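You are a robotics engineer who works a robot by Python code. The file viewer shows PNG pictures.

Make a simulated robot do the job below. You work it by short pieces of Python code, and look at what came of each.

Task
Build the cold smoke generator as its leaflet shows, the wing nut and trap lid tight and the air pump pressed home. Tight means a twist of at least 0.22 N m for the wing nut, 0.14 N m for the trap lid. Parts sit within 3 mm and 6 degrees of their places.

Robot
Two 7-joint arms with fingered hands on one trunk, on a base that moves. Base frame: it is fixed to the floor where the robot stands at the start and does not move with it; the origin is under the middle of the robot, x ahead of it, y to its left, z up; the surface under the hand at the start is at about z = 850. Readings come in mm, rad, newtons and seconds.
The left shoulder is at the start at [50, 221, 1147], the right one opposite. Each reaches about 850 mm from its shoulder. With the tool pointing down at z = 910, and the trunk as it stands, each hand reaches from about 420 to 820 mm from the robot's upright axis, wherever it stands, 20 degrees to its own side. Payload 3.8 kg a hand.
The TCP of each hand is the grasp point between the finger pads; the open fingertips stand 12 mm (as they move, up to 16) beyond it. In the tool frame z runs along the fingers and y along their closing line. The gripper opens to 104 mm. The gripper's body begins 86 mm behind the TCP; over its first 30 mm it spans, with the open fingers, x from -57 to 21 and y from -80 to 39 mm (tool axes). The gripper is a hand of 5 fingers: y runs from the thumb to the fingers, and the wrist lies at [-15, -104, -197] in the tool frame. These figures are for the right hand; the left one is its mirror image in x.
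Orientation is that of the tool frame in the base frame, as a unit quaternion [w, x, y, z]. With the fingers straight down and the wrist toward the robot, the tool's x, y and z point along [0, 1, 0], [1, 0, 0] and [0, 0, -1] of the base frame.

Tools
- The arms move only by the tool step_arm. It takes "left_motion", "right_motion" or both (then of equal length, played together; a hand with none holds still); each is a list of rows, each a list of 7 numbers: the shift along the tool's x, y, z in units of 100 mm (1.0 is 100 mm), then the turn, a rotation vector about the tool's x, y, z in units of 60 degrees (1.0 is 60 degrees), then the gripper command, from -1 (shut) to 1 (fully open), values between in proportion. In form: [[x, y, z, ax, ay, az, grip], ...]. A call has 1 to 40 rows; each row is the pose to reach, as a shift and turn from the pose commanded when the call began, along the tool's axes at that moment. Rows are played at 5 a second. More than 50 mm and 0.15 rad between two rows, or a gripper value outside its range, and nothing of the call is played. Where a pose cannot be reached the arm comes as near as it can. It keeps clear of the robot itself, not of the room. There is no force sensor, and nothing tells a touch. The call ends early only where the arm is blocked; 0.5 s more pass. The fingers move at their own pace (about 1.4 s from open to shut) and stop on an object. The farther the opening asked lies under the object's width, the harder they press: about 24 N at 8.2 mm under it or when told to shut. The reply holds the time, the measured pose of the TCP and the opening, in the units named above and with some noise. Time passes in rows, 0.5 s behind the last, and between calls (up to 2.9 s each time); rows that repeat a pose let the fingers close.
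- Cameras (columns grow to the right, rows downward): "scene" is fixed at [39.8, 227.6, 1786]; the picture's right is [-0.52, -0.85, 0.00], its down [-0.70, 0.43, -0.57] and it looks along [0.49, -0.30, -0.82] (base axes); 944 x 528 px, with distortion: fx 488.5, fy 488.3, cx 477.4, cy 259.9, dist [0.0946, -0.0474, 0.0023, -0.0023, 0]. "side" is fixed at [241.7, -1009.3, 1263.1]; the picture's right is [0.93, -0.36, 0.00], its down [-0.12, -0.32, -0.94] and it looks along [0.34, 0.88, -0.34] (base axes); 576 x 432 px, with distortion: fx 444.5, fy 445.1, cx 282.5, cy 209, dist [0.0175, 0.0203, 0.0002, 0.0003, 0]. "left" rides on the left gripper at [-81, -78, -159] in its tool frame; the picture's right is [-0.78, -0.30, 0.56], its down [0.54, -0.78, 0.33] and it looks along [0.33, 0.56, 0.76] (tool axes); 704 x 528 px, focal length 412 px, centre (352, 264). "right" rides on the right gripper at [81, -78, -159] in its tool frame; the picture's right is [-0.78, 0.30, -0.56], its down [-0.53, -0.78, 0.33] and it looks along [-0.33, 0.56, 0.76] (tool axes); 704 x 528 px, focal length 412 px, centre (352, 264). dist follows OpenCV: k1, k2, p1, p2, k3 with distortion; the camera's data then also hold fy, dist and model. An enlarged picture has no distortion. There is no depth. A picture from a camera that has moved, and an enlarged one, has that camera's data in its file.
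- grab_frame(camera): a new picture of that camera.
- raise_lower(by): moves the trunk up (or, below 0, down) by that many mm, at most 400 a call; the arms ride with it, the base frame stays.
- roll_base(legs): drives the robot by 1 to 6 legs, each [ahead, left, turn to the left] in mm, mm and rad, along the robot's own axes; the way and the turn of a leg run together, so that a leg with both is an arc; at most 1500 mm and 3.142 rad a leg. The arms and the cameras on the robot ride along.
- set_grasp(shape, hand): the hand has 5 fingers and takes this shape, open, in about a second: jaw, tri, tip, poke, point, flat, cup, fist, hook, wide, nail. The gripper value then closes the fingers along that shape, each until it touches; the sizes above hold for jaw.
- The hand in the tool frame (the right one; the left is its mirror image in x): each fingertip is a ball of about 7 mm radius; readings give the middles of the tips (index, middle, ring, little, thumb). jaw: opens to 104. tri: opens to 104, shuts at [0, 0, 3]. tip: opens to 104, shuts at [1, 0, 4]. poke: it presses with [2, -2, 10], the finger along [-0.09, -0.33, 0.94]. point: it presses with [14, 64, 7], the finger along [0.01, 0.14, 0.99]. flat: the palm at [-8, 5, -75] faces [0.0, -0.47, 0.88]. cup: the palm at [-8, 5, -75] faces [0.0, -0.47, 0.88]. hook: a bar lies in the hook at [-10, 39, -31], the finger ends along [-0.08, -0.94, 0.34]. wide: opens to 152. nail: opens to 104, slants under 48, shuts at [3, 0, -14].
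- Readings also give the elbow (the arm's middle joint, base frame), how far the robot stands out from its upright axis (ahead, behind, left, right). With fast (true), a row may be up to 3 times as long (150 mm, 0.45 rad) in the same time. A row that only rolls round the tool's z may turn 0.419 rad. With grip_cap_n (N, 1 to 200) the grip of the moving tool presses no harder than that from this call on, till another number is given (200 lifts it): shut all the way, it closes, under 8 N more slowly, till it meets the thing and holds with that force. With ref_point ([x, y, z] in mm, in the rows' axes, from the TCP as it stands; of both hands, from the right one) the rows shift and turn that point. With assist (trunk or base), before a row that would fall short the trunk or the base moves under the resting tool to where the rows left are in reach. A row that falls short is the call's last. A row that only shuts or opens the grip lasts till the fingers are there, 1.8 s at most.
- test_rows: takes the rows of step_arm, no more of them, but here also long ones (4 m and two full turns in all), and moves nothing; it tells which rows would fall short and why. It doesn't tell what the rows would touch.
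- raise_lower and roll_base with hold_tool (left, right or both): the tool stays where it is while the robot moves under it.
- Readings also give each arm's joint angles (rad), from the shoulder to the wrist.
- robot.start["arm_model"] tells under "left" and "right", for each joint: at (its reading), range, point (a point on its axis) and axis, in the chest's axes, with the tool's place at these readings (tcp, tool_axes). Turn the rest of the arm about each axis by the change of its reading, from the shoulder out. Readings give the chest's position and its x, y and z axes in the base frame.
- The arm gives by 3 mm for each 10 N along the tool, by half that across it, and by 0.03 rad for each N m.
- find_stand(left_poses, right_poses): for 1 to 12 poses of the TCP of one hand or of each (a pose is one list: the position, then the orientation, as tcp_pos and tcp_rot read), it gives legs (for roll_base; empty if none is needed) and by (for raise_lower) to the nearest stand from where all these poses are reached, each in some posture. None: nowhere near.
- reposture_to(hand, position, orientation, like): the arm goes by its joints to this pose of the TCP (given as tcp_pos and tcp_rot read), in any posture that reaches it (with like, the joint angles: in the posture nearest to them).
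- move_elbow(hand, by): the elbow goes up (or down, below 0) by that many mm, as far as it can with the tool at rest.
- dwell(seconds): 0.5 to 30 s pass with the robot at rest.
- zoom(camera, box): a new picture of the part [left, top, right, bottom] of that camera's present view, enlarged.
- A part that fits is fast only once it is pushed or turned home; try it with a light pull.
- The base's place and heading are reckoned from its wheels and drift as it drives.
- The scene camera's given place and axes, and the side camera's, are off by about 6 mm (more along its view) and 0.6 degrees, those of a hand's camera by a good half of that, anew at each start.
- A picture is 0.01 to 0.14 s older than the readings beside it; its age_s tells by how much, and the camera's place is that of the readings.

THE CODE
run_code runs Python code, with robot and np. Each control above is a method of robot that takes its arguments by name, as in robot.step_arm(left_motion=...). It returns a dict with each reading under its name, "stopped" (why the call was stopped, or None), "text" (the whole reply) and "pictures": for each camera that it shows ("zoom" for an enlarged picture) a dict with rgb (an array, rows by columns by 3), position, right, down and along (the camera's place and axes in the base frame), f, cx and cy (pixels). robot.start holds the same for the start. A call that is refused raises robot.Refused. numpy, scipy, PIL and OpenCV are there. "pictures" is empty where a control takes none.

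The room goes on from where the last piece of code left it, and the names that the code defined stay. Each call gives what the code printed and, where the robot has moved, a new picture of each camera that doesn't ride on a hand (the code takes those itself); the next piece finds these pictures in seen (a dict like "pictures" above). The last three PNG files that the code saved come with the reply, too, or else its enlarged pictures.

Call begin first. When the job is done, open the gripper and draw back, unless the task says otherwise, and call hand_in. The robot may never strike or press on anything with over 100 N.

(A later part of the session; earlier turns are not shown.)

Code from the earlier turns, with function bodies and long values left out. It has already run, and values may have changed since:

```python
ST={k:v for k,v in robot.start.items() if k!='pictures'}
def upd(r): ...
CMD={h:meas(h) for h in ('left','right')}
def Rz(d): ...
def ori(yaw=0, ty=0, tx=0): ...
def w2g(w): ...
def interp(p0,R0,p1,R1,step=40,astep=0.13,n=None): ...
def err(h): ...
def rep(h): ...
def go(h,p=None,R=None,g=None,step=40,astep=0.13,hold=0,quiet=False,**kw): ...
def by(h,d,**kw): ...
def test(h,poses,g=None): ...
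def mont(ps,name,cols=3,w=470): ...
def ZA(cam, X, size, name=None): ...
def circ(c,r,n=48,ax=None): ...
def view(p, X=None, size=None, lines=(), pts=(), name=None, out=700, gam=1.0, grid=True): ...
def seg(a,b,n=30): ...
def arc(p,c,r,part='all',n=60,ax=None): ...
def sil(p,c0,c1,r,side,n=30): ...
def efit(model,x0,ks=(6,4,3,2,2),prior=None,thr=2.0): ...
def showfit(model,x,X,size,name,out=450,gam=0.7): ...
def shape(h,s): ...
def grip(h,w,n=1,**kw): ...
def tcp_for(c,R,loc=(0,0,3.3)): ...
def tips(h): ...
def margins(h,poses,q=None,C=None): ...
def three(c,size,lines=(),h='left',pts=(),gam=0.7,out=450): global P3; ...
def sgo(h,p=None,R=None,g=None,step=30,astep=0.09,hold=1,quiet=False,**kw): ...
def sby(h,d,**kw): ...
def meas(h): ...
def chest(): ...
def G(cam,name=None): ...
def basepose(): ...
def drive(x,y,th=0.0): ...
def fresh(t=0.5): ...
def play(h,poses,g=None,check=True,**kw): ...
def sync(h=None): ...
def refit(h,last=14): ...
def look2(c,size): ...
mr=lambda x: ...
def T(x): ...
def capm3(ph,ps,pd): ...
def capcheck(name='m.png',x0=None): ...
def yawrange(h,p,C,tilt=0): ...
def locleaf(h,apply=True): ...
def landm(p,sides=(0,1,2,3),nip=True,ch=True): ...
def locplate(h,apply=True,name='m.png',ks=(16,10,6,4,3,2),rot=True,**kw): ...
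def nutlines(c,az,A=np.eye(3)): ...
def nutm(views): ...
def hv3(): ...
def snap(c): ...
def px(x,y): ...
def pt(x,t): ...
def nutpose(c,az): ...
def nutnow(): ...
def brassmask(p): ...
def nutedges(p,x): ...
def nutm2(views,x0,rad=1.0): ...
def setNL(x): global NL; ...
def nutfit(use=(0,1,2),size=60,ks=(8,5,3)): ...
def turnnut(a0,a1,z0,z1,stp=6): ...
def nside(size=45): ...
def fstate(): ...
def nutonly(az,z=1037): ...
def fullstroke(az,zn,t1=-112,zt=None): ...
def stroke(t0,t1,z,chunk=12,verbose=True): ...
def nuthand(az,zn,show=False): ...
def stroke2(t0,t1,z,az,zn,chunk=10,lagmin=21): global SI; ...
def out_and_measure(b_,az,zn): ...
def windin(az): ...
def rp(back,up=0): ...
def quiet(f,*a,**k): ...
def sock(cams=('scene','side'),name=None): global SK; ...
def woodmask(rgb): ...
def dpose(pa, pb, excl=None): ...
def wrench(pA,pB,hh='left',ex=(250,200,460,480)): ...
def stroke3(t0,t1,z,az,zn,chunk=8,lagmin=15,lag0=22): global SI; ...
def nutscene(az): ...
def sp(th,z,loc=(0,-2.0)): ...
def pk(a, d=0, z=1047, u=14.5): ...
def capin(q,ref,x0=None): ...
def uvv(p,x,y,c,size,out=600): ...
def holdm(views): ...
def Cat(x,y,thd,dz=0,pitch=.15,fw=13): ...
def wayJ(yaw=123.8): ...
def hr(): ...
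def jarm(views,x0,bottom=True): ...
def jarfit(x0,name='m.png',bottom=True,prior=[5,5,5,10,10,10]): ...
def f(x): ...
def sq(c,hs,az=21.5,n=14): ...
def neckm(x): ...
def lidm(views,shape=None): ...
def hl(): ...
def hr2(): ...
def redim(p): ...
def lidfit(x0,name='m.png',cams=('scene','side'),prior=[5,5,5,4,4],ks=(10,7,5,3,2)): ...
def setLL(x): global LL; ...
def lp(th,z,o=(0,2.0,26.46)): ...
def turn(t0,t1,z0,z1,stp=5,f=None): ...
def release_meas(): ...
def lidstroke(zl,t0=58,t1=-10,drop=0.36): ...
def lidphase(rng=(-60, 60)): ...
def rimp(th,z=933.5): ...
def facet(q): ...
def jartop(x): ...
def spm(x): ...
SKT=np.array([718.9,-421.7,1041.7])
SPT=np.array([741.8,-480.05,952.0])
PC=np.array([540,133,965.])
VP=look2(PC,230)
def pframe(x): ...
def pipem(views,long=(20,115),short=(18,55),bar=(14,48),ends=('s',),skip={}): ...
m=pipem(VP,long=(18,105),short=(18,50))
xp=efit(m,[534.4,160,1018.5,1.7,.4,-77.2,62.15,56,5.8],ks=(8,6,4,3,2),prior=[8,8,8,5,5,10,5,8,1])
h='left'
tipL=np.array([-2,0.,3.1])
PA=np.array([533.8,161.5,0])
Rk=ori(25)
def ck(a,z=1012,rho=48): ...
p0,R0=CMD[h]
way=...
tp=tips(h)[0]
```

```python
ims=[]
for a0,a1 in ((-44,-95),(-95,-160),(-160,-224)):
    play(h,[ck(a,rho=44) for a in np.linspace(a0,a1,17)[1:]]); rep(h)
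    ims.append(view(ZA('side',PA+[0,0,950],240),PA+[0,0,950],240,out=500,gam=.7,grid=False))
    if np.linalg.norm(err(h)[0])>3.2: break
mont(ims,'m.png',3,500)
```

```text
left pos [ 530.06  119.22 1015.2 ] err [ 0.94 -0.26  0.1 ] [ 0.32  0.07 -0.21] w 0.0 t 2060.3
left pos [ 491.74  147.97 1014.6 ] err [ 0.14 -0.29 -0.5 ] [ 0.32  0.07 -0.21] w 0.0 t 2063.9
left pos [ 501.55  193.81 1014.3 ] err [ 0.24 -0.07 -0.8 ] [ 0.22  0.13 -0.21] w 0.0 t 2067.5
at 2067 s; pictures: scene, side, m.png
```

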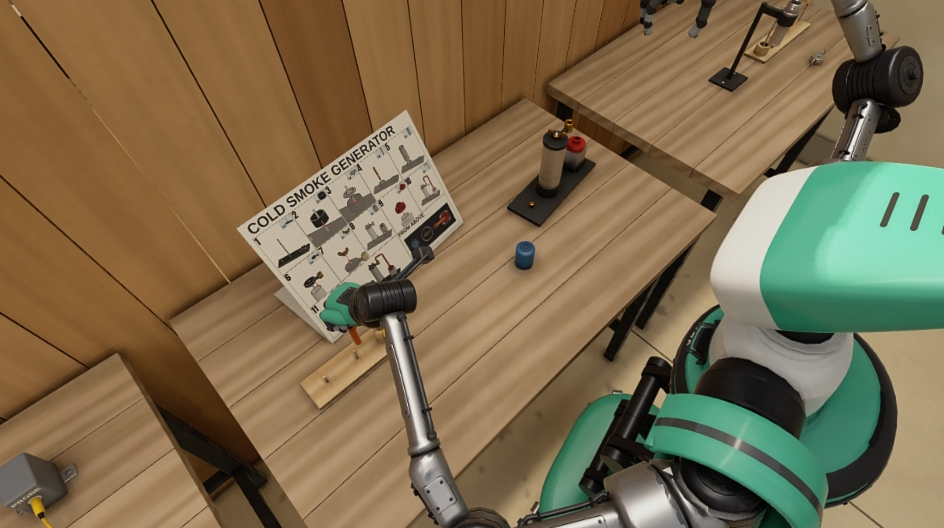

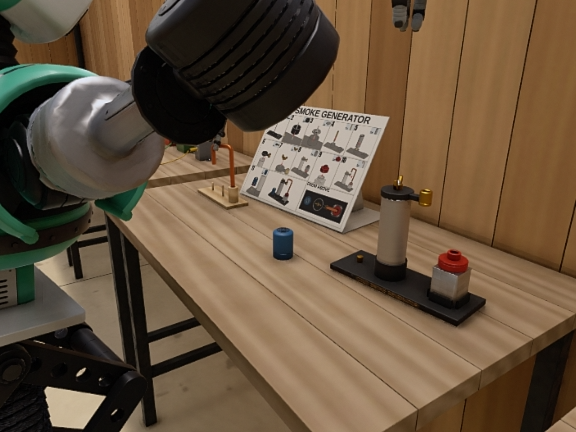

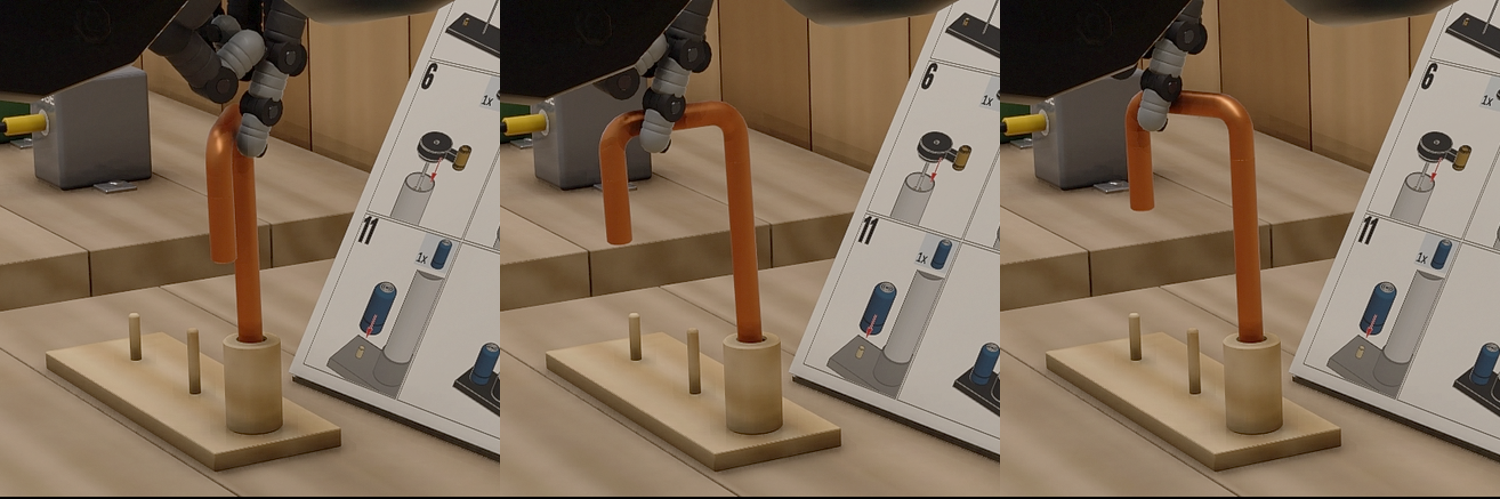

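```python
go(h,*ck(-212,rho=44),quiet=True); sgo(h,*ck(-212,1110,rho=44),step=20,quiet=True); sgo(h,[330,290,1250],ori(30),step=35,quiet=True)
PC=np.array([520,185,965.]); VP=look2(PC,230)
best=None
for az in (110,116,122,128):
    x0=[531.5,166.5,1018,-1.6,-.8,az]; m=pipem(VP,long=(18,105),short=(18,50)); x=efit(m,x0,ks=(10,8,6,4,3,2),prior=[8,8,8,5,5,10])
    if az==122: xp=x
showfit(m,xp,PC,220,'m.png',out=700); print(chest(),ST['trunk travel left (down, up)'])
way=[(np.array([500,190,1120.]),ori(30)),(np.array([522,183,1020.]),ori(30)),(np.array([522,183,1120.]),ori(30)),(np.array([560,0,1150.]),ori(25)),(np.array([600,-250,1200.]),ori(21.4)),(np.array([680,-440,1200.]),ori(21.4)),(np.array([734,-460,1130.]),ori(21.4)),(np.array([734,-460,1080.]),ori(21.4))]
for (x_,y_,t_) in ((137,-402,0),(137,-402,-7),(120,-360,-5),(125,-400,3)):
    for dz,pt_,fw in ((0,.15,13),(105,.05,-16)):
        print(x_,y_,t_,dz,margins(h,way,q=np.array([1.6,1.2,-.7,1.9,1.4,-1.7,.4]),C=Cat(x_,y_,t_,dz,pt_,fw)))
```

```text
fit [ 531.39  168.42 1015.32   -2.01   -0.85  113.2 ] med res 0.27 n 163
fit [ 531.4   168.4  1015.27   -2.     -0.85  113.25] med res 0.26 n 162
fit [ 531.35  168.38 1015.25   -1.98   -0.89  113.26] med res 0.26 n 161
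fit [ 531.19  168.07 1017.8    -1.67   -1.01  129.19] med res 0.25 n 165
(array([  60.85, -289.79, 1157.5 ]), array([[ 0.9 , -0.41,  0.12],
       [ 0.41,  0.91,  0.06],
       [-0.14,  0.  ,  0.99]])) [-229.0, 227.0]
137 -402 0 0 [(0, 0.56), (0, 0.57), (0, 0.6), (0, 0.46), (0, 0.14), (111, 0.0), (130, 0.0), (124, 0.0)]
137 -402 0 105 [(0, 0.59), (0, 0.64), (0, 0.64), (0, 0.36), (0, 0.32), (0, 0.44), (0, 0.38), (0, 0.4)]
137 -402 -7 0 [(0, 0.42), (0, 0.39), (0, 0.47), (0, 0.4), (0, 0.25), (74, 0.0), (90, 0.0), (83, 0.0)]
137 -402 -7 105 [(0, 0.41), (0, 0.45), (0, 0.47), (0, 0.28), (0, 0.27), (0, 0.41), (0, 0.47), (0, 0.49)]
120 -360 -5 0 [(0, 0.48), (0, 0.47), (0, 0.52), (0, 0.16), (0, 0.21), (0, 0.29), (0, 0.31), (0, 0.37)]
120 -360 -5 105 [(0, 0.49), (0, 0.52), (0, 0.54), (0, 0.3), (0, 0.31), (0, 0.41), (0, 0.32), (0, 0.34)]
125 -400 3 0 [(0, 0.63), (0, 0.65), (0, 0.66), (0, 0.53), (0, 0.07), (132, 0.0), (153, 0.0), (148, 0.0)]
125 -400 3 105 [(0, 0.69), (0, 0.7), (0, 0.73), (0, 0.44), (0, 0.42), (0, 0.42), (0, 0.25), (0, 0.27)]
at 2072 s; pictures: scene, side, m.png
```

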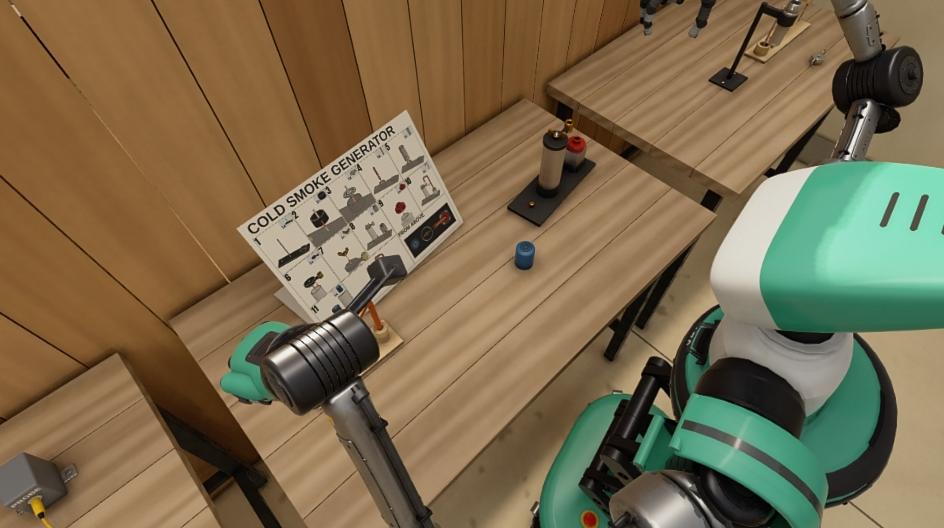

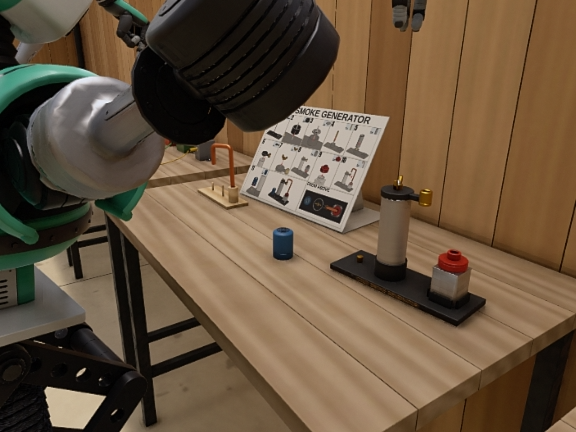

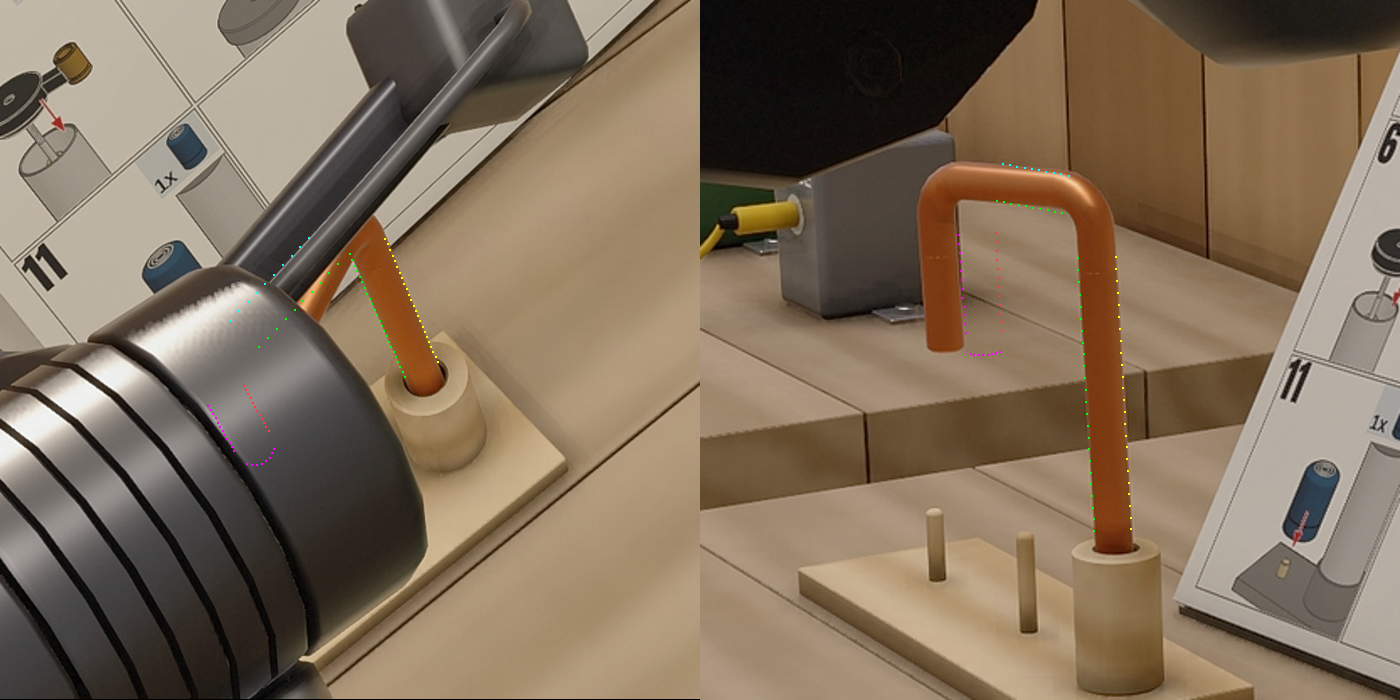

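```python
r=upd(robot.raise_lower(by=90)); sync()
bx,by0,bt=basepose(); drive(bx,by0,np.radians(-3)); drive(137,-402,basepose()[2])
print(meas('left')[0],meas('right')[0],ST['left_elbow'],ST['right_elbow'])
shape(h,'tri'); sgo(h,[520,100,1230],ori(20),step=35,g=w2g(36)); z=locleaf(h,apply=False)
VP=look2(PC,230); m=pipem(VP,long=(18,105),short=(18,50)); xp=efit(m,[531.2,168.1,1017.8,-1.7,-1,129.2],ks=(6,4,3,2),prior=[8,8,8,5,5,10]); showfit(m,xp,PC,220,'m.png',out=700)
```

```text
base [  52.74 -290.34   -0.06] None []
base [ 137.29 -404.7    -0.06] None []
[ 656.53  -21.92 1339.5 ] [ 516.62 -841.21 1389.5 ] [375.8, 26.1, 1257.9] [164.1, -887.2, 1387.1]
left pos [ 520.23   99.69 1229.7 ] err [ 0.23 -0.31 -0.3 ] [ 0.06 -0.32 -0.01] w 37.4 t 2082.2
loc left 113 [-4.27 -0.66  0.56] rms 0.18
fit [ 531.11  167.8  1017.88   -1.45   -1.11  129.27] med res 0.24 n 201
at 2082 s; pictures: scene, side, m.png
```

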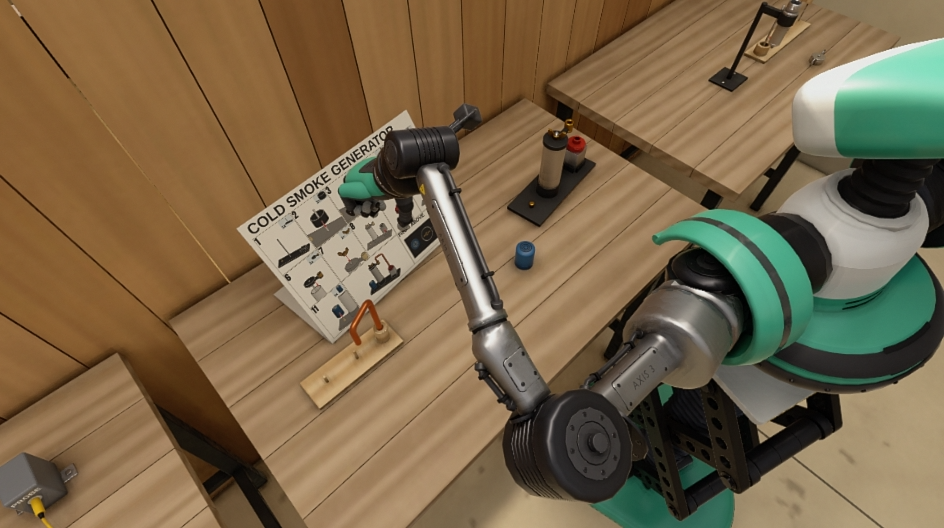

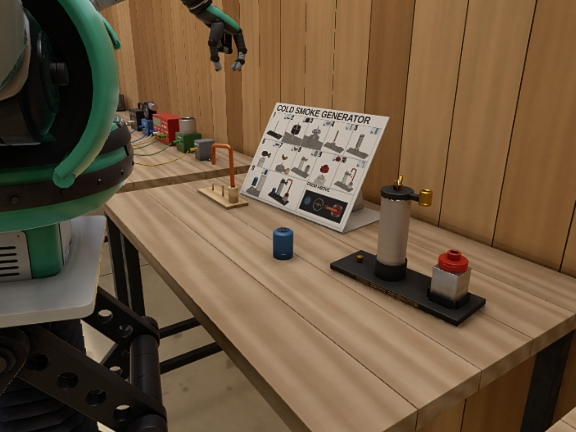

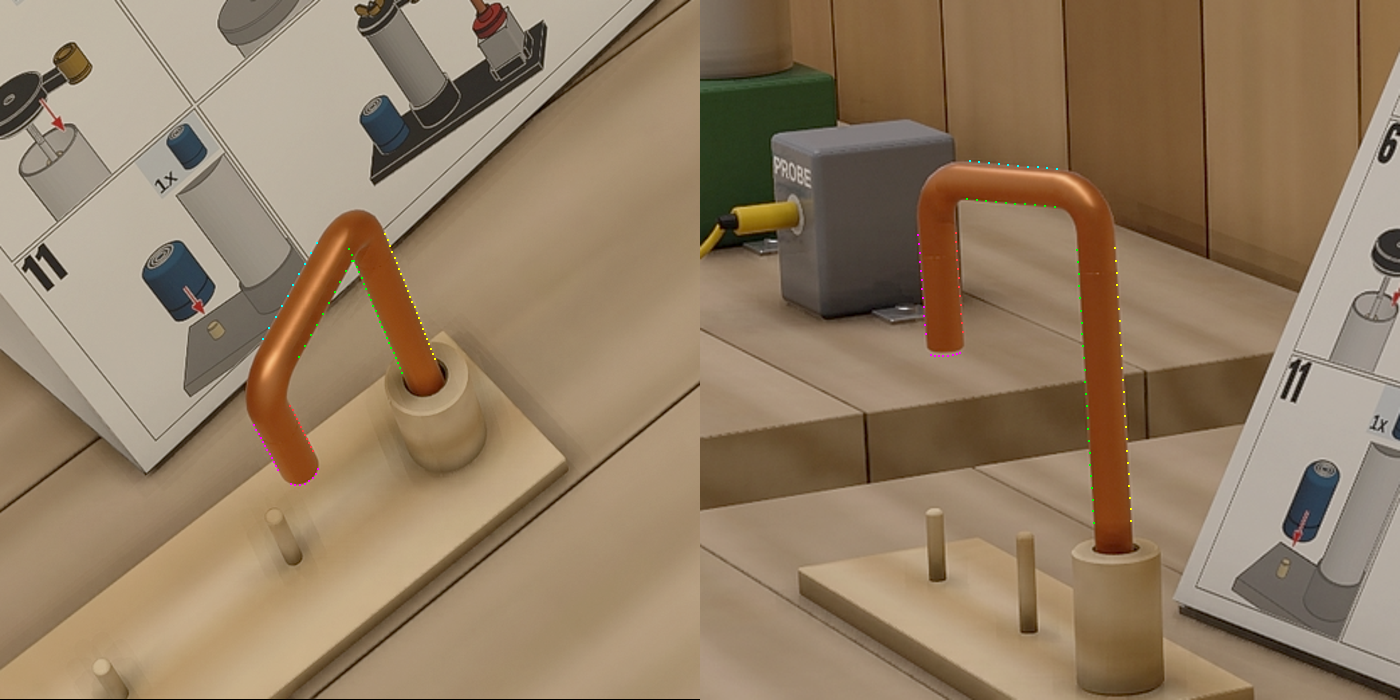

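```python
z=locleaf(h,apply=True)
c,B=pframe(xp); GP=c+B@[21,0,0]; Rg=ori(xp[5]-90); print(GP)
sgo(h,GP+[0,0,70],Rg,step=25); refit(h,last=3); sgo(h,GP+[0,0,22],Rg,step=12); print(ST['left_elbow'])
tp=tips(h); mont(three(GP+[0,0,10],90,lines=[circ(t,7.3) for t in tp[[0,1,4]]]+[seg(c,c+B@[62,0,0],30)],h=h,out=600),'m.png',3,600)
```

```text
loc left 113 [-4.27 -0.67  0.56] rms 0.18
[ 517.82  184.05 1017.21]
left pos [ 519.47  185.8  1084.8 ] err [ 1.65  1.75 -2.41] [-0.1   0.05 -0.12] w 37.5 t 2084.8
refit left 2 [ 1.18  1.01 -1.57 -0.02 -0.07 -0.08]
left pos [ 516.77  185.6  1039.1 ] err [-1.05  1.54 -0.11] [-0.05 -0.1  -0.17] w 37.5 t 2086.5
[112.2, 89.9, 1305.2]
at 2087 s; pictures: scene, side, m.png
```

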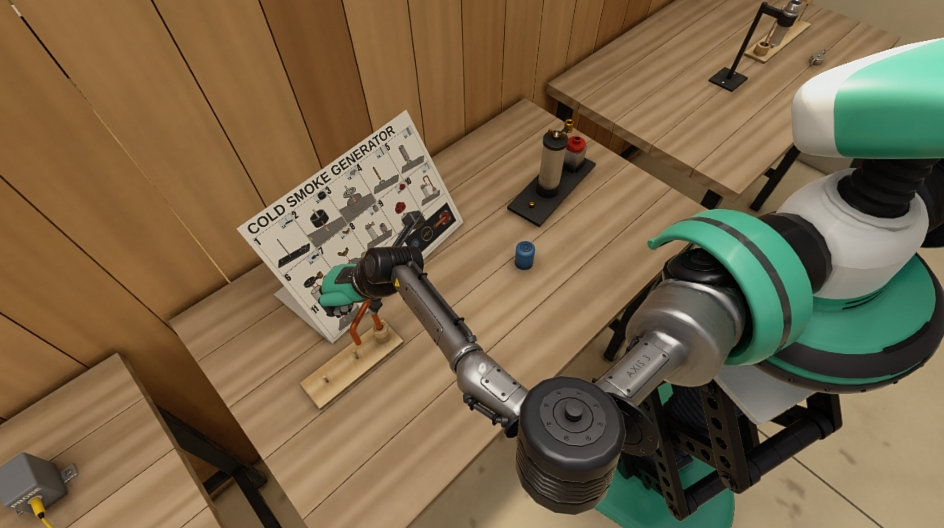

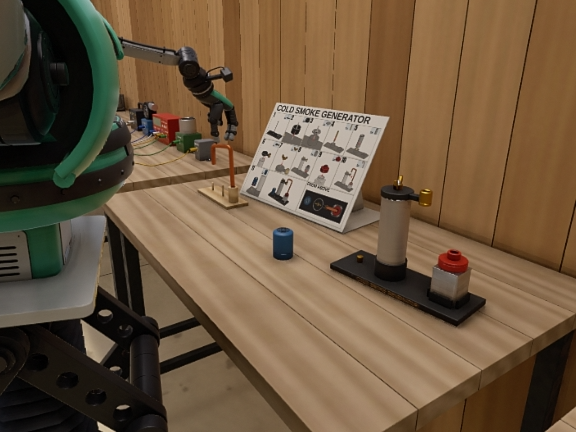

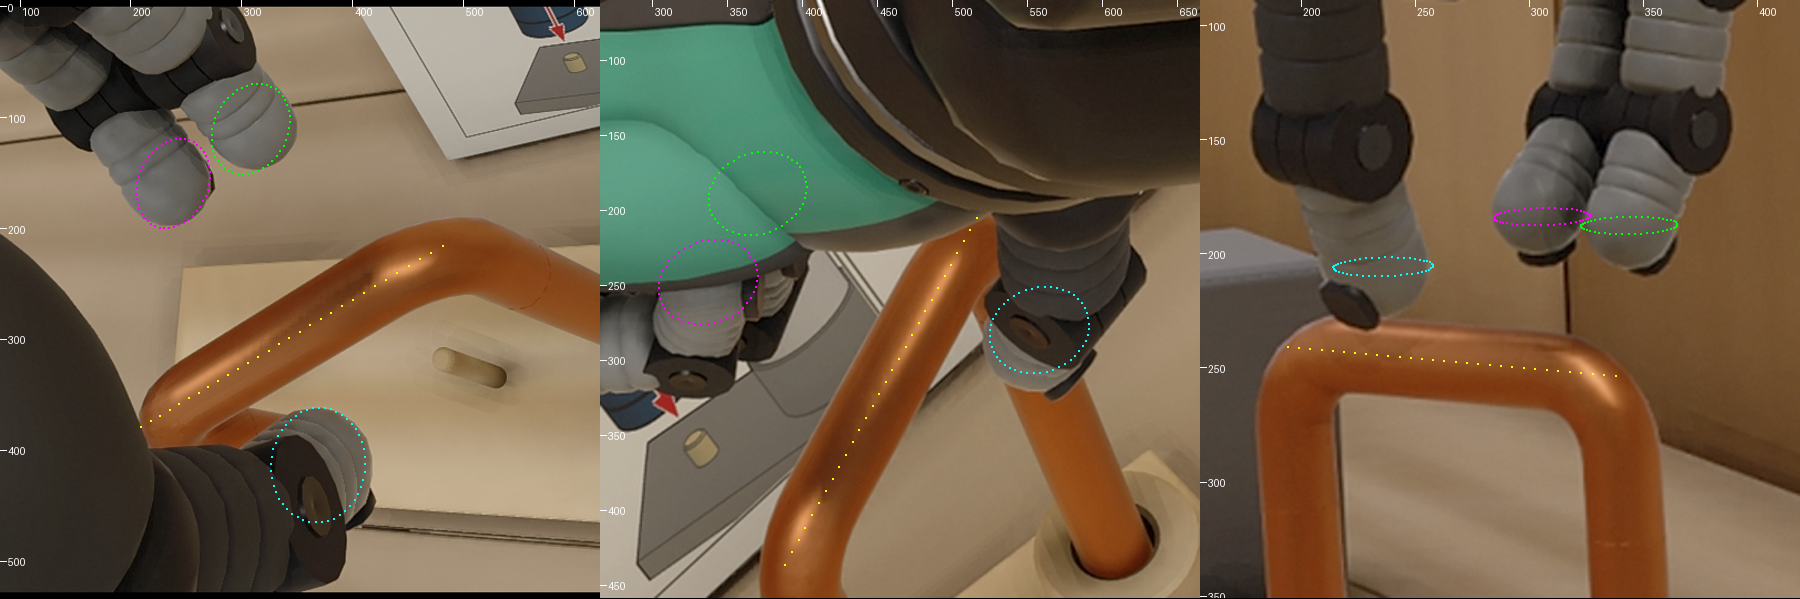

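```python
go(h,GP+[0.6,-0.6,2.6],Rg,step=5,hold=1); grip(h,18,2); grip(h,4,3); fresh(.8); print(ST['left_fingertips'])
a=hl(); by(h,[0,0,10],step=2.5,hold=1); b=hl(); fresh(3); c_=hl()
q=ZA('side',GP+[0,0,0],70)
def pipefit(x0,name='m.png',cams=('scene','side'),size=240,ks=(8,6,4,3,2),prior=[8,8,8,5,5,8],**kw):
    c,B=pframe(x0); cc=c+B@[25,0,-70]; V=[ZA(cm,cc,size) for cm in cams]; m=pipem(V,**kw); x=efit(m,x0,ks=ks,prior=prior)
    ims=showfit(m,x,cc,size-20,name,out=650); return x
x=pipefit(xp+[0,0,10,0,0,0],'m1.png',long=(25,105),short=(18,50),bar=(38,50),skip={0:'b'})
mont([a,b,c_,view(q,GP+[0,0,10],70,out=450,gam=.7)],'m.png',4,450)
```

```text
left pos [ 518.68  183.3  1020.3 ] err [ 0.26 -0.15  0.49] [-0.05 -0.1  -0.17] w 37.5 t 2087.7
left w 18.3 [[-9.1, 15.7, 4.6], [9.5, 16.6, 4.0], [25.5, -7.0, -55.2], [36.8, -8.0, -62.0], [0.1, -15.6, 2.4]]
left w 8.1 [[-8.0, 11.9, 2.8], [9.3, 10.6, 3.4], [24.8, -7.6, -60.5], [35.9, -8.5, -66.1], [-0.2, -9.9, 3.7]]
[[-8.0, 11.9, 2.8], [9.3, 10.6, 3.4], [25.4, -6.0, -63.9], [36.0, -6.2, -70.0], [0.0, -11.2, 2.1]]
left pos [ 518.27  184.2  1030.2 ] err [-0.15  0.75  0.39] [-0.05 -0.1  -0.17] w 9.0 t 2092.7
fit [ 531.79  169.22 1029.78   -1.99   -0.81  131.34] med res 0.25 n 175
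at 2096 s; pictures: scene, side, m1.png, m.png
```

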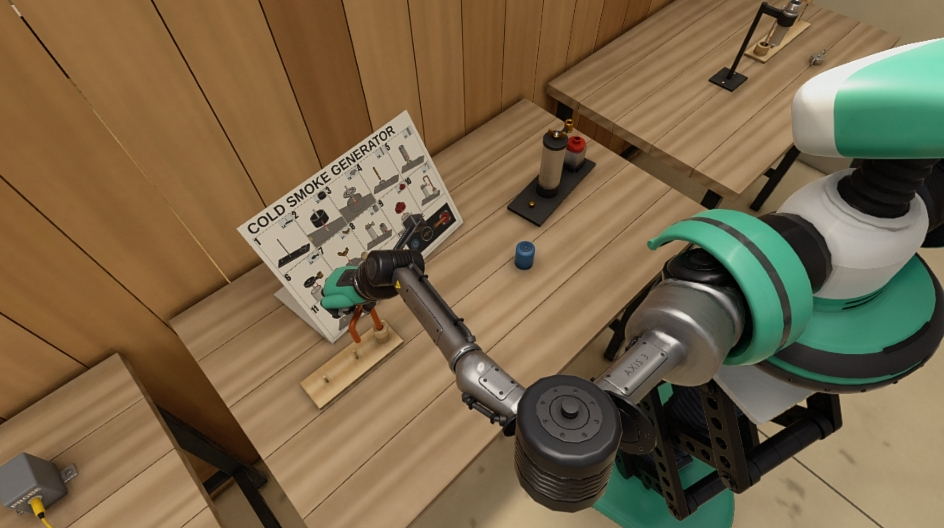

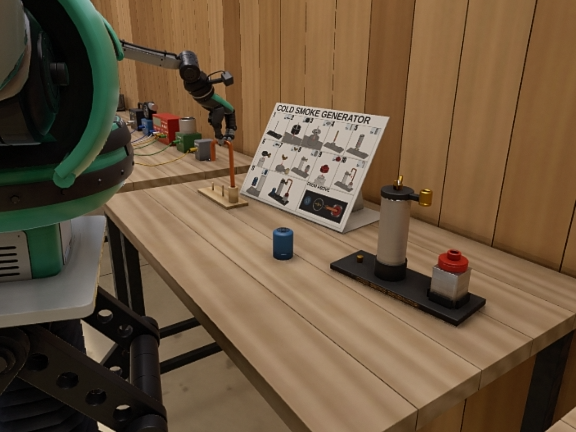

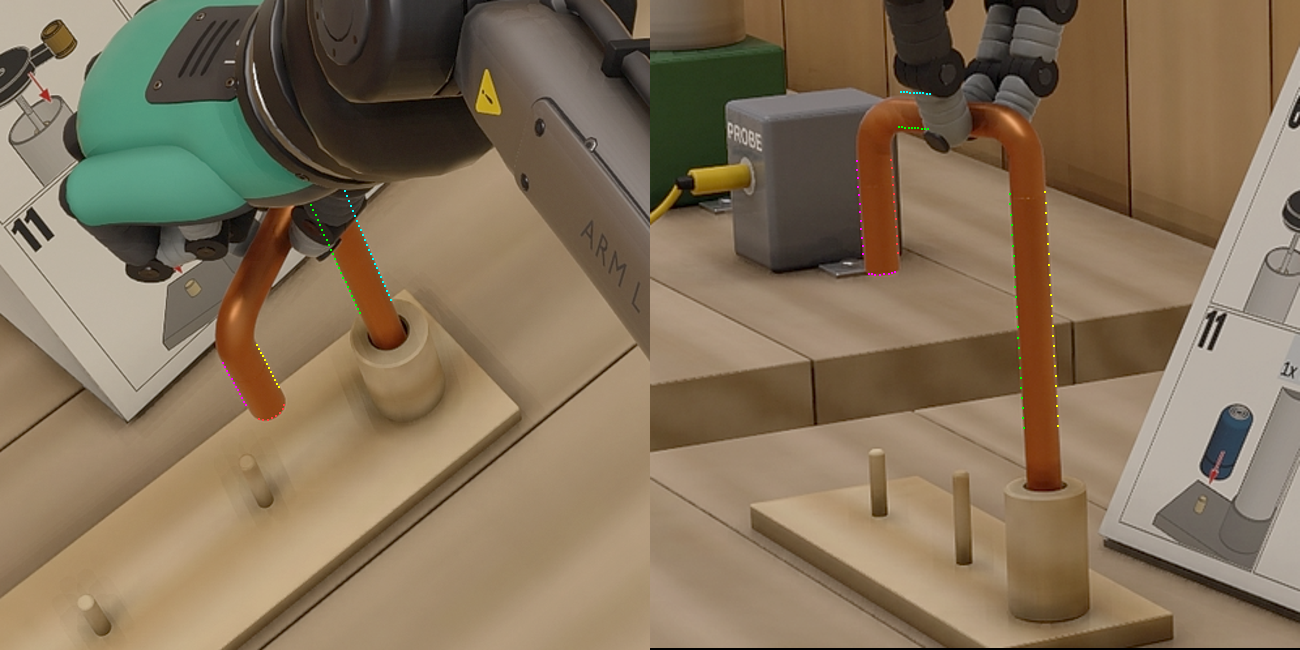

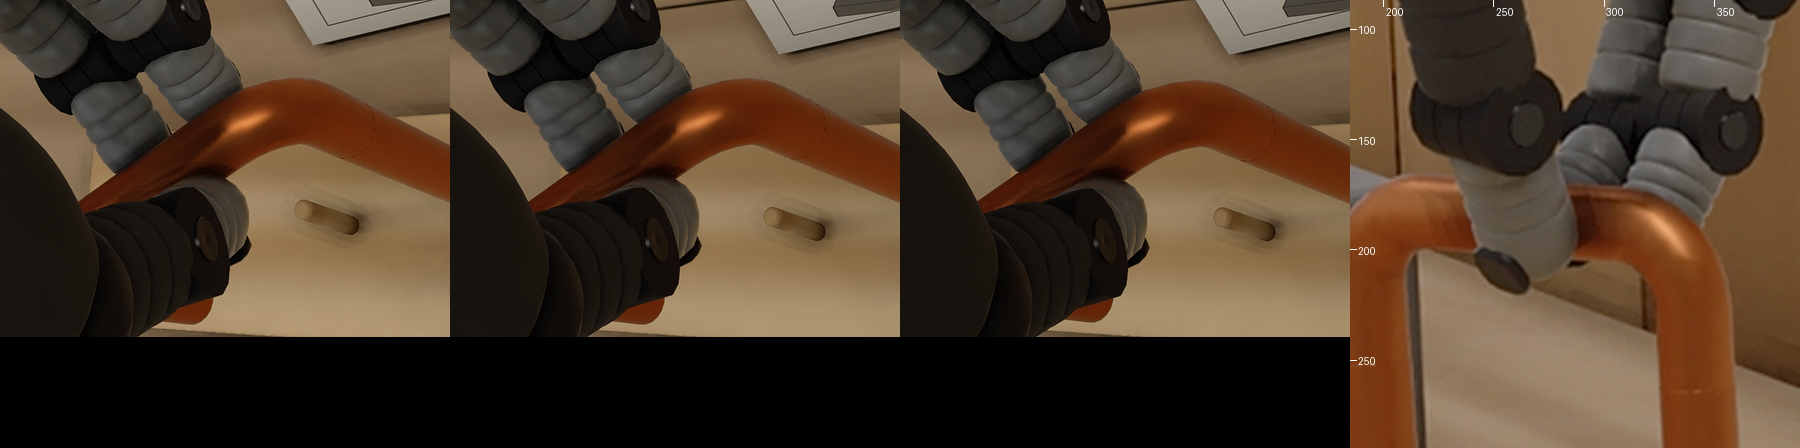

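```python
sby(h,np.array([-0.016,0.031,1])*58,step=7); fresh(1.5)
x0=x+[-.9,1.8,57,0,0,0]; c,B=pframe(x0); cc=c+B@[25,0,-80]; V=look2(cc,240)
m=pipem(V,long=(60,140),short=(22,50),bar=(38,50),skip={0:'b'},ends=('s','l')); xq=efit(m,[*x0,62.2,56.2,5.85,156],ks=(12,8,6,4,3,2),prior=[8,8,8,5,5,8,.01,.01,.01,8]); showfit(m,xq,cc,220,'m.png',out=700)
```

```text
left pos [ 517.17  186.2  1087.3 ] err [-0.33  0.95 -0.51] [-0.05 -0.1  -0.17] w 9.1 t 2098.8
fit [ 530.31  170.91 1086.92   -1.6    -0.77  131.36   62.2    56.2     5.85  159.07] med res 0.23 n 194
at 2100 s; pictures: scene, side, m.png
```

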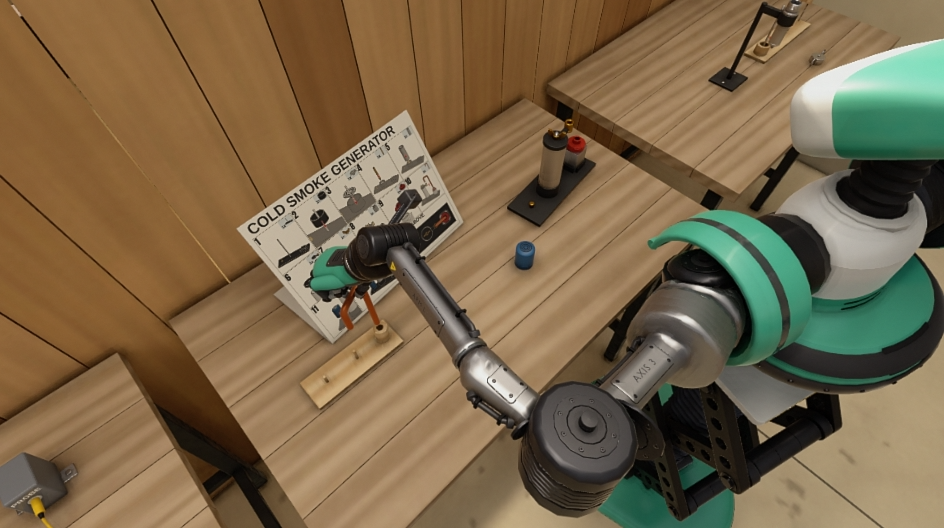

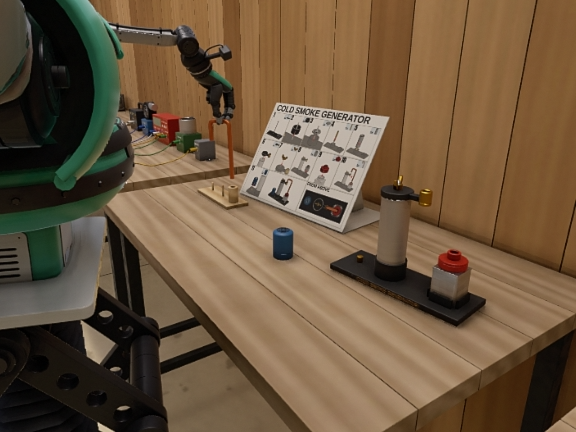

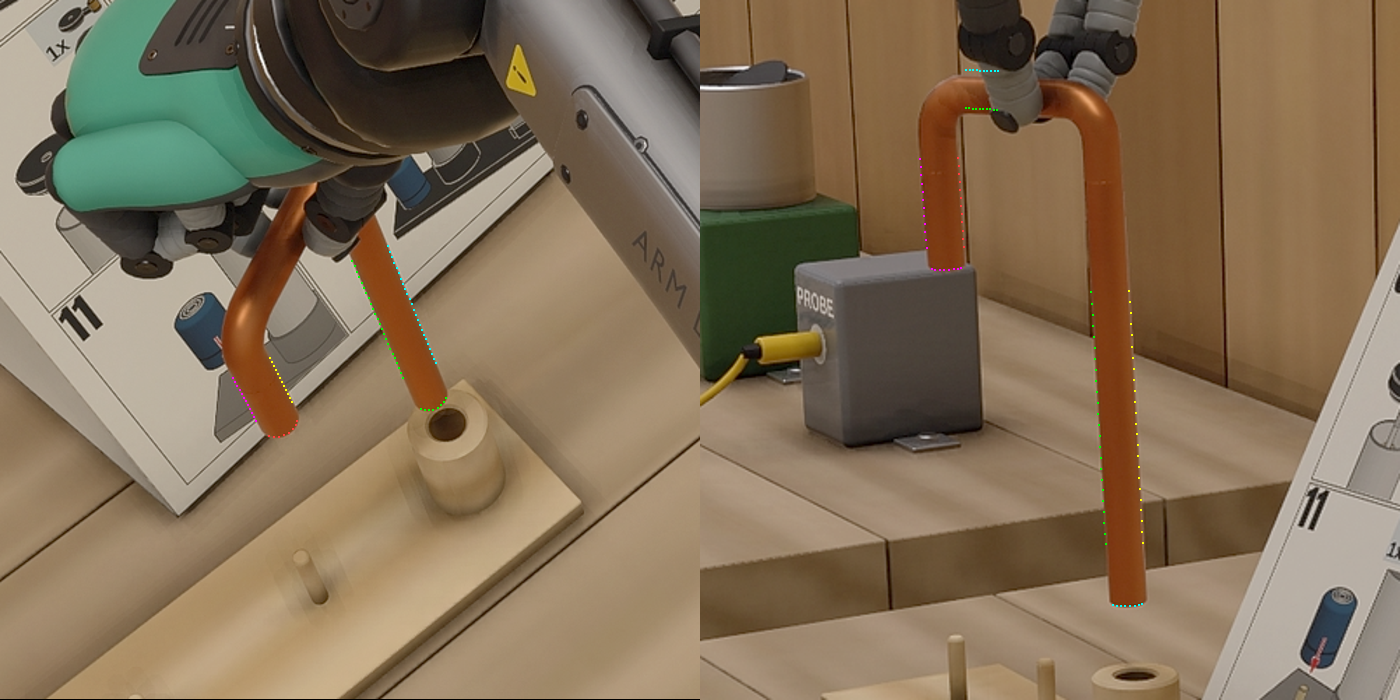

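```python
PP=[62.2,56.2,5.85,159.1]
def setQ(x):
    global QL
    c,B=pframe(x); QL=(CMD[h][1].T@(c-CMD[h][0]),CMD[h][1].T@B)
def qp(c,az=111.4): R=Rz(az)@QL[1].T; return np.array(c,float)-R@QL[0],R
setQ(xq)
u_=(SKT-SPT)[:2]; PAZ=np.degrees(np.arctan2(u_[1],u_[0])); PT=(SKT+SPT)[:2]/2-u_/np.linalg.norm(u_)*31.1; print(PAZ,PT)
way=[qp([520,150,1135],125),qp([570,-60,1140],115),qp([600,-300,1140]),qp([630,-490,1135]),qp([*PT,1132],PAZ)]
print(test(h,way+[qp([*PT,1075],PAZ)]))
for p,R in way:
    assert sgo(h,p,R,step=22,quiet=True); print(ST['left_elbow'],ST['left_gripper_width'])
rep(h); fresh(1.5)
x=pipefit([*PT,1132,0,0,PAZ],'m.png',long=(40,145),short=(22,50),bar=None,ends=('s','l'),ks=(14,10,7,5,3,2))
```

```text
111.42798649669302 [ 741.71 -479.83]
every row is in reach
left fingertips at the last pose, as now bent (base frame): [[749.0, -466.0, 1075.0], [744.0, -450.0, 1075.0], [724.0, -441.0, 1145.0], [719.0, -431.0, 1150.0], [726.0, -465.0, 1076.0]]
[91.2, 83.4, 1311.9] 9.2
[196.4, 100.8, 1268.7] 9.1
[401.4, -0.1, 1254.7] 7.1
[463.7, -173.8, 1310.8] 7.5
[462.0, -207.7, 1298.0] 7.7
left pos [ 734.61 -462.12 1134.6 ] err [ 0.06 -0.11  1.14] [-0.3  -0.09  0.06] w 7.7 t 2114.7
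fit [ 736.62 -487.69 1133.03    2.74   -4.43  110.78] med res 0.24 n 135
at 2116 s; pictures: scene, side, m.png
```

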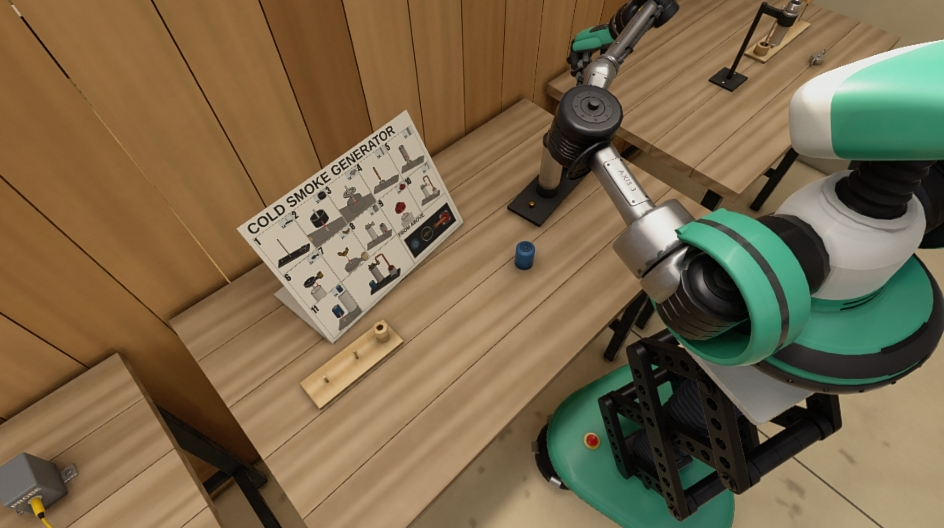

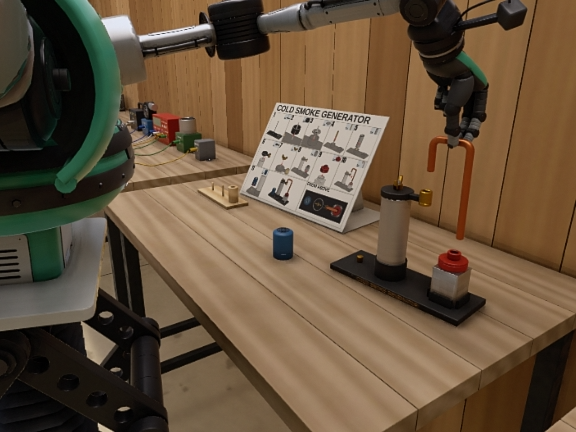

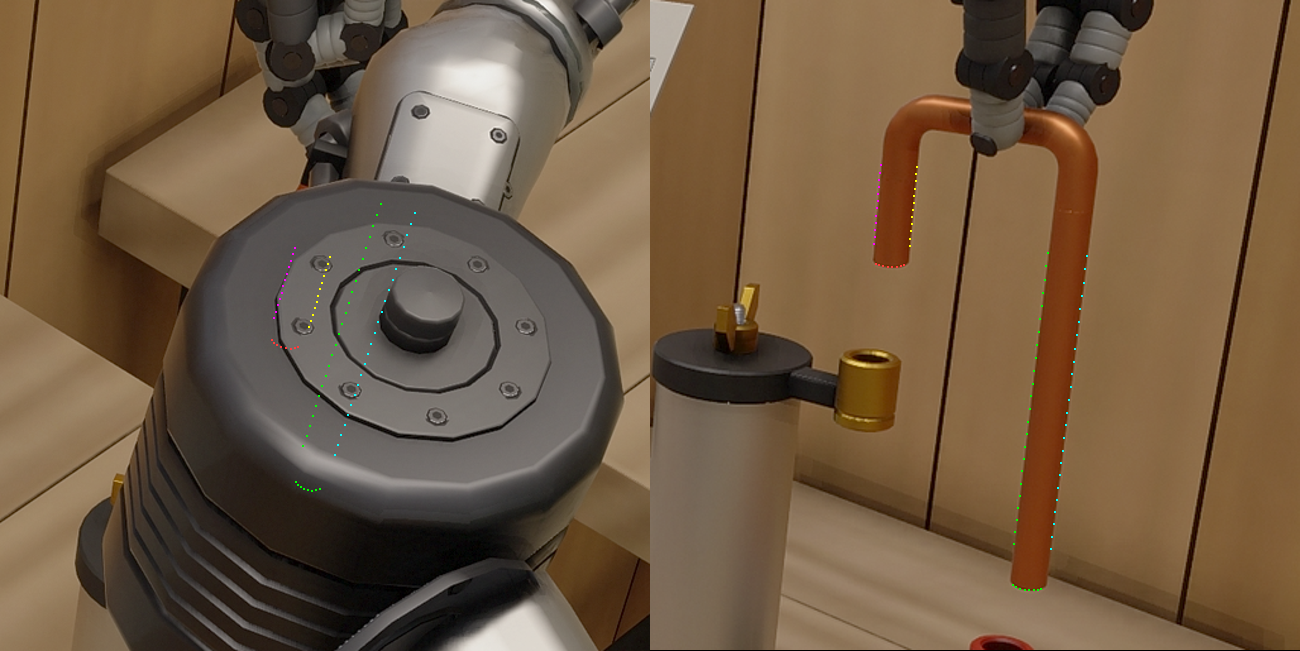

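```python
r=upd(robot.move_elbow(hand='left',by=-130)); print(ST['left_elbow'],r['stopped']); rep(h)
a=G('left'); b=ZA('scene',[733,-455,1040],260)
mont([a,b],'m.png',2,800)
```

```text
[451.0, -263.4, 1176.1] None
left pos [ 734.12 -462.32 1134.5 ] err [-0.44 -0.31  1.04] [ 0.05 -0.19  0.06] w 7.7 t 2117.9
at 2118 s; pictures: scene, side, m.png
```

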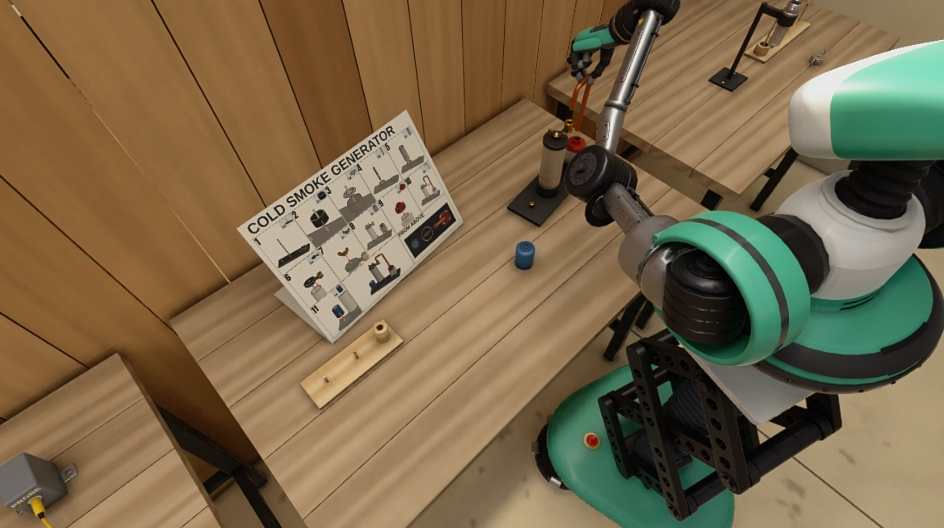

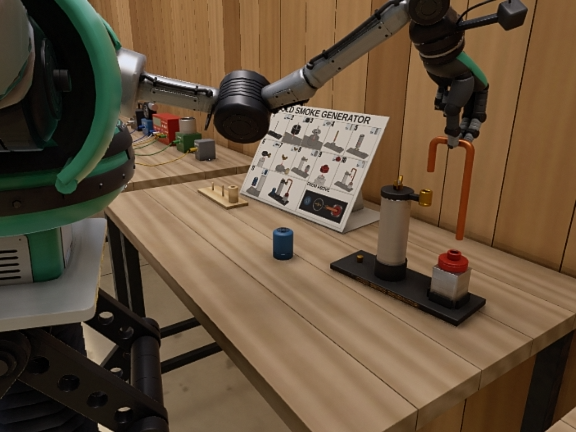

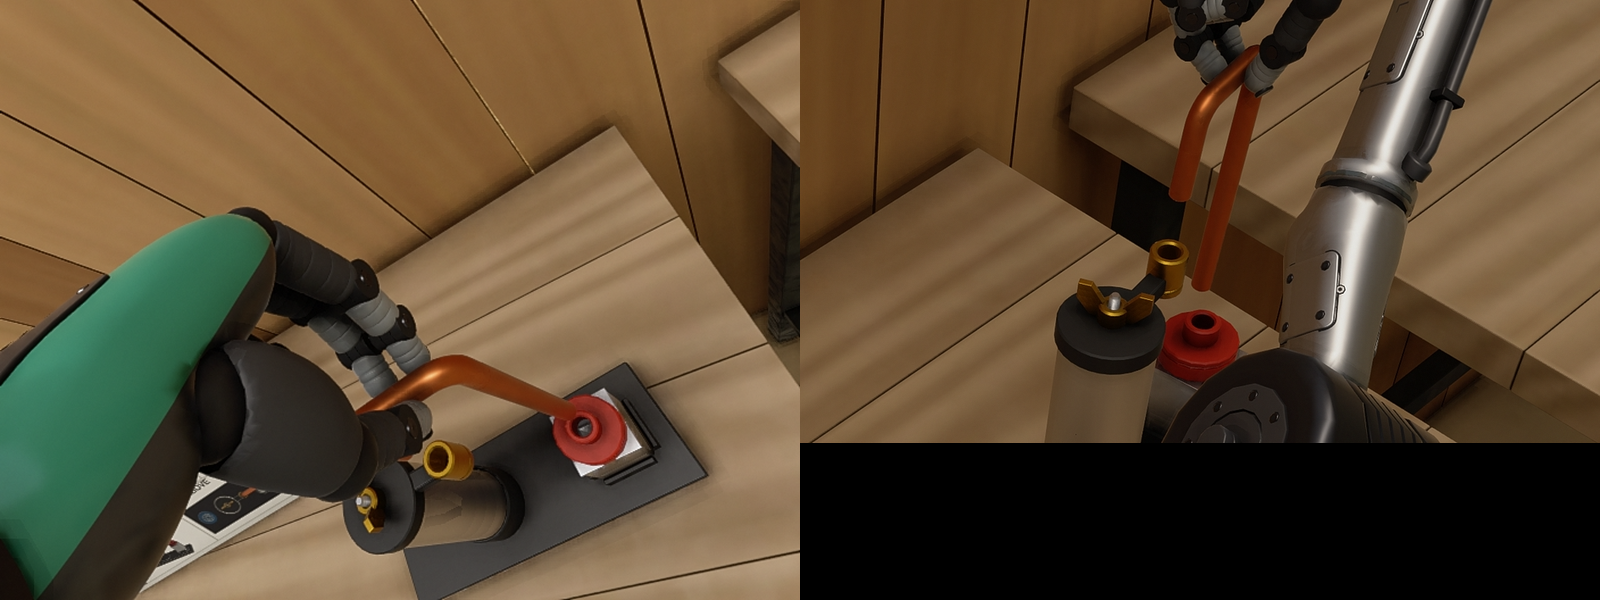

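```python
def pends(x):
    c,B=pframe(x); l=c+B@[0,0,-PP[3]]; s=c+B@[PP[0],0,-PP[1]]; print('long end',l-[*SPT[:2],0],'short end',s-[*SKT[:2],0]); return l,s
def pipefit2(x0,name='m.png',lmax=150,smax=50,ends=('s','l'),ks=(12,9,6,4,3,2),prior=[8,8,8,5,5,8]):
    c,B=pframe(x0); cc=c+B@[25,0,-75]; V=[ZA(cm,cc,215) for cm in ('scene','side')]
    def m(x):
        c,B=pframe(x); S,Ls,r,Ll=PP; P=lambda a,z:c+B@np.array([a,0,-z]); o=[]
        for i,p in enumerate(V):
            for s in (1,-1):
                o.append((p,sil(p,P(0,45 if i==0 else 22),P(0,lmax),r,s,26))); o.append((p,sil(p,P(S,20),P(S,smax),r,s,14)))
                o.append((p,sil(p,P(38,0),P(49,0),r,s,5)))
            if 's' in ends: o.append((p,arc(p,P(S,Ls),r-.3,(-55,55),ax=B,n=6)))
            if 'l' in ends: o.append((p,arc(p,P(0,Ll),r-.3,(-55,55),ax=B,n=6)))
        return o
    x=efit(m,x0,ks=ks,prior=prior); showfit(m,x,cc,205,name,out=700); pends(x); return x
x=pipefit2([742,-482,1133,0,-3,111],ks=(18,14,10,7,5,3,2))
```

```text
fit [ 742.03 -482.54 1132.32    1.13   -2.38  111.8 ] med res 0.22 n 201
long end [  6.83   0.64 973.38] short end [   2.36   -1.99 1076.36]
at 2118 s; pictures: m.png
```

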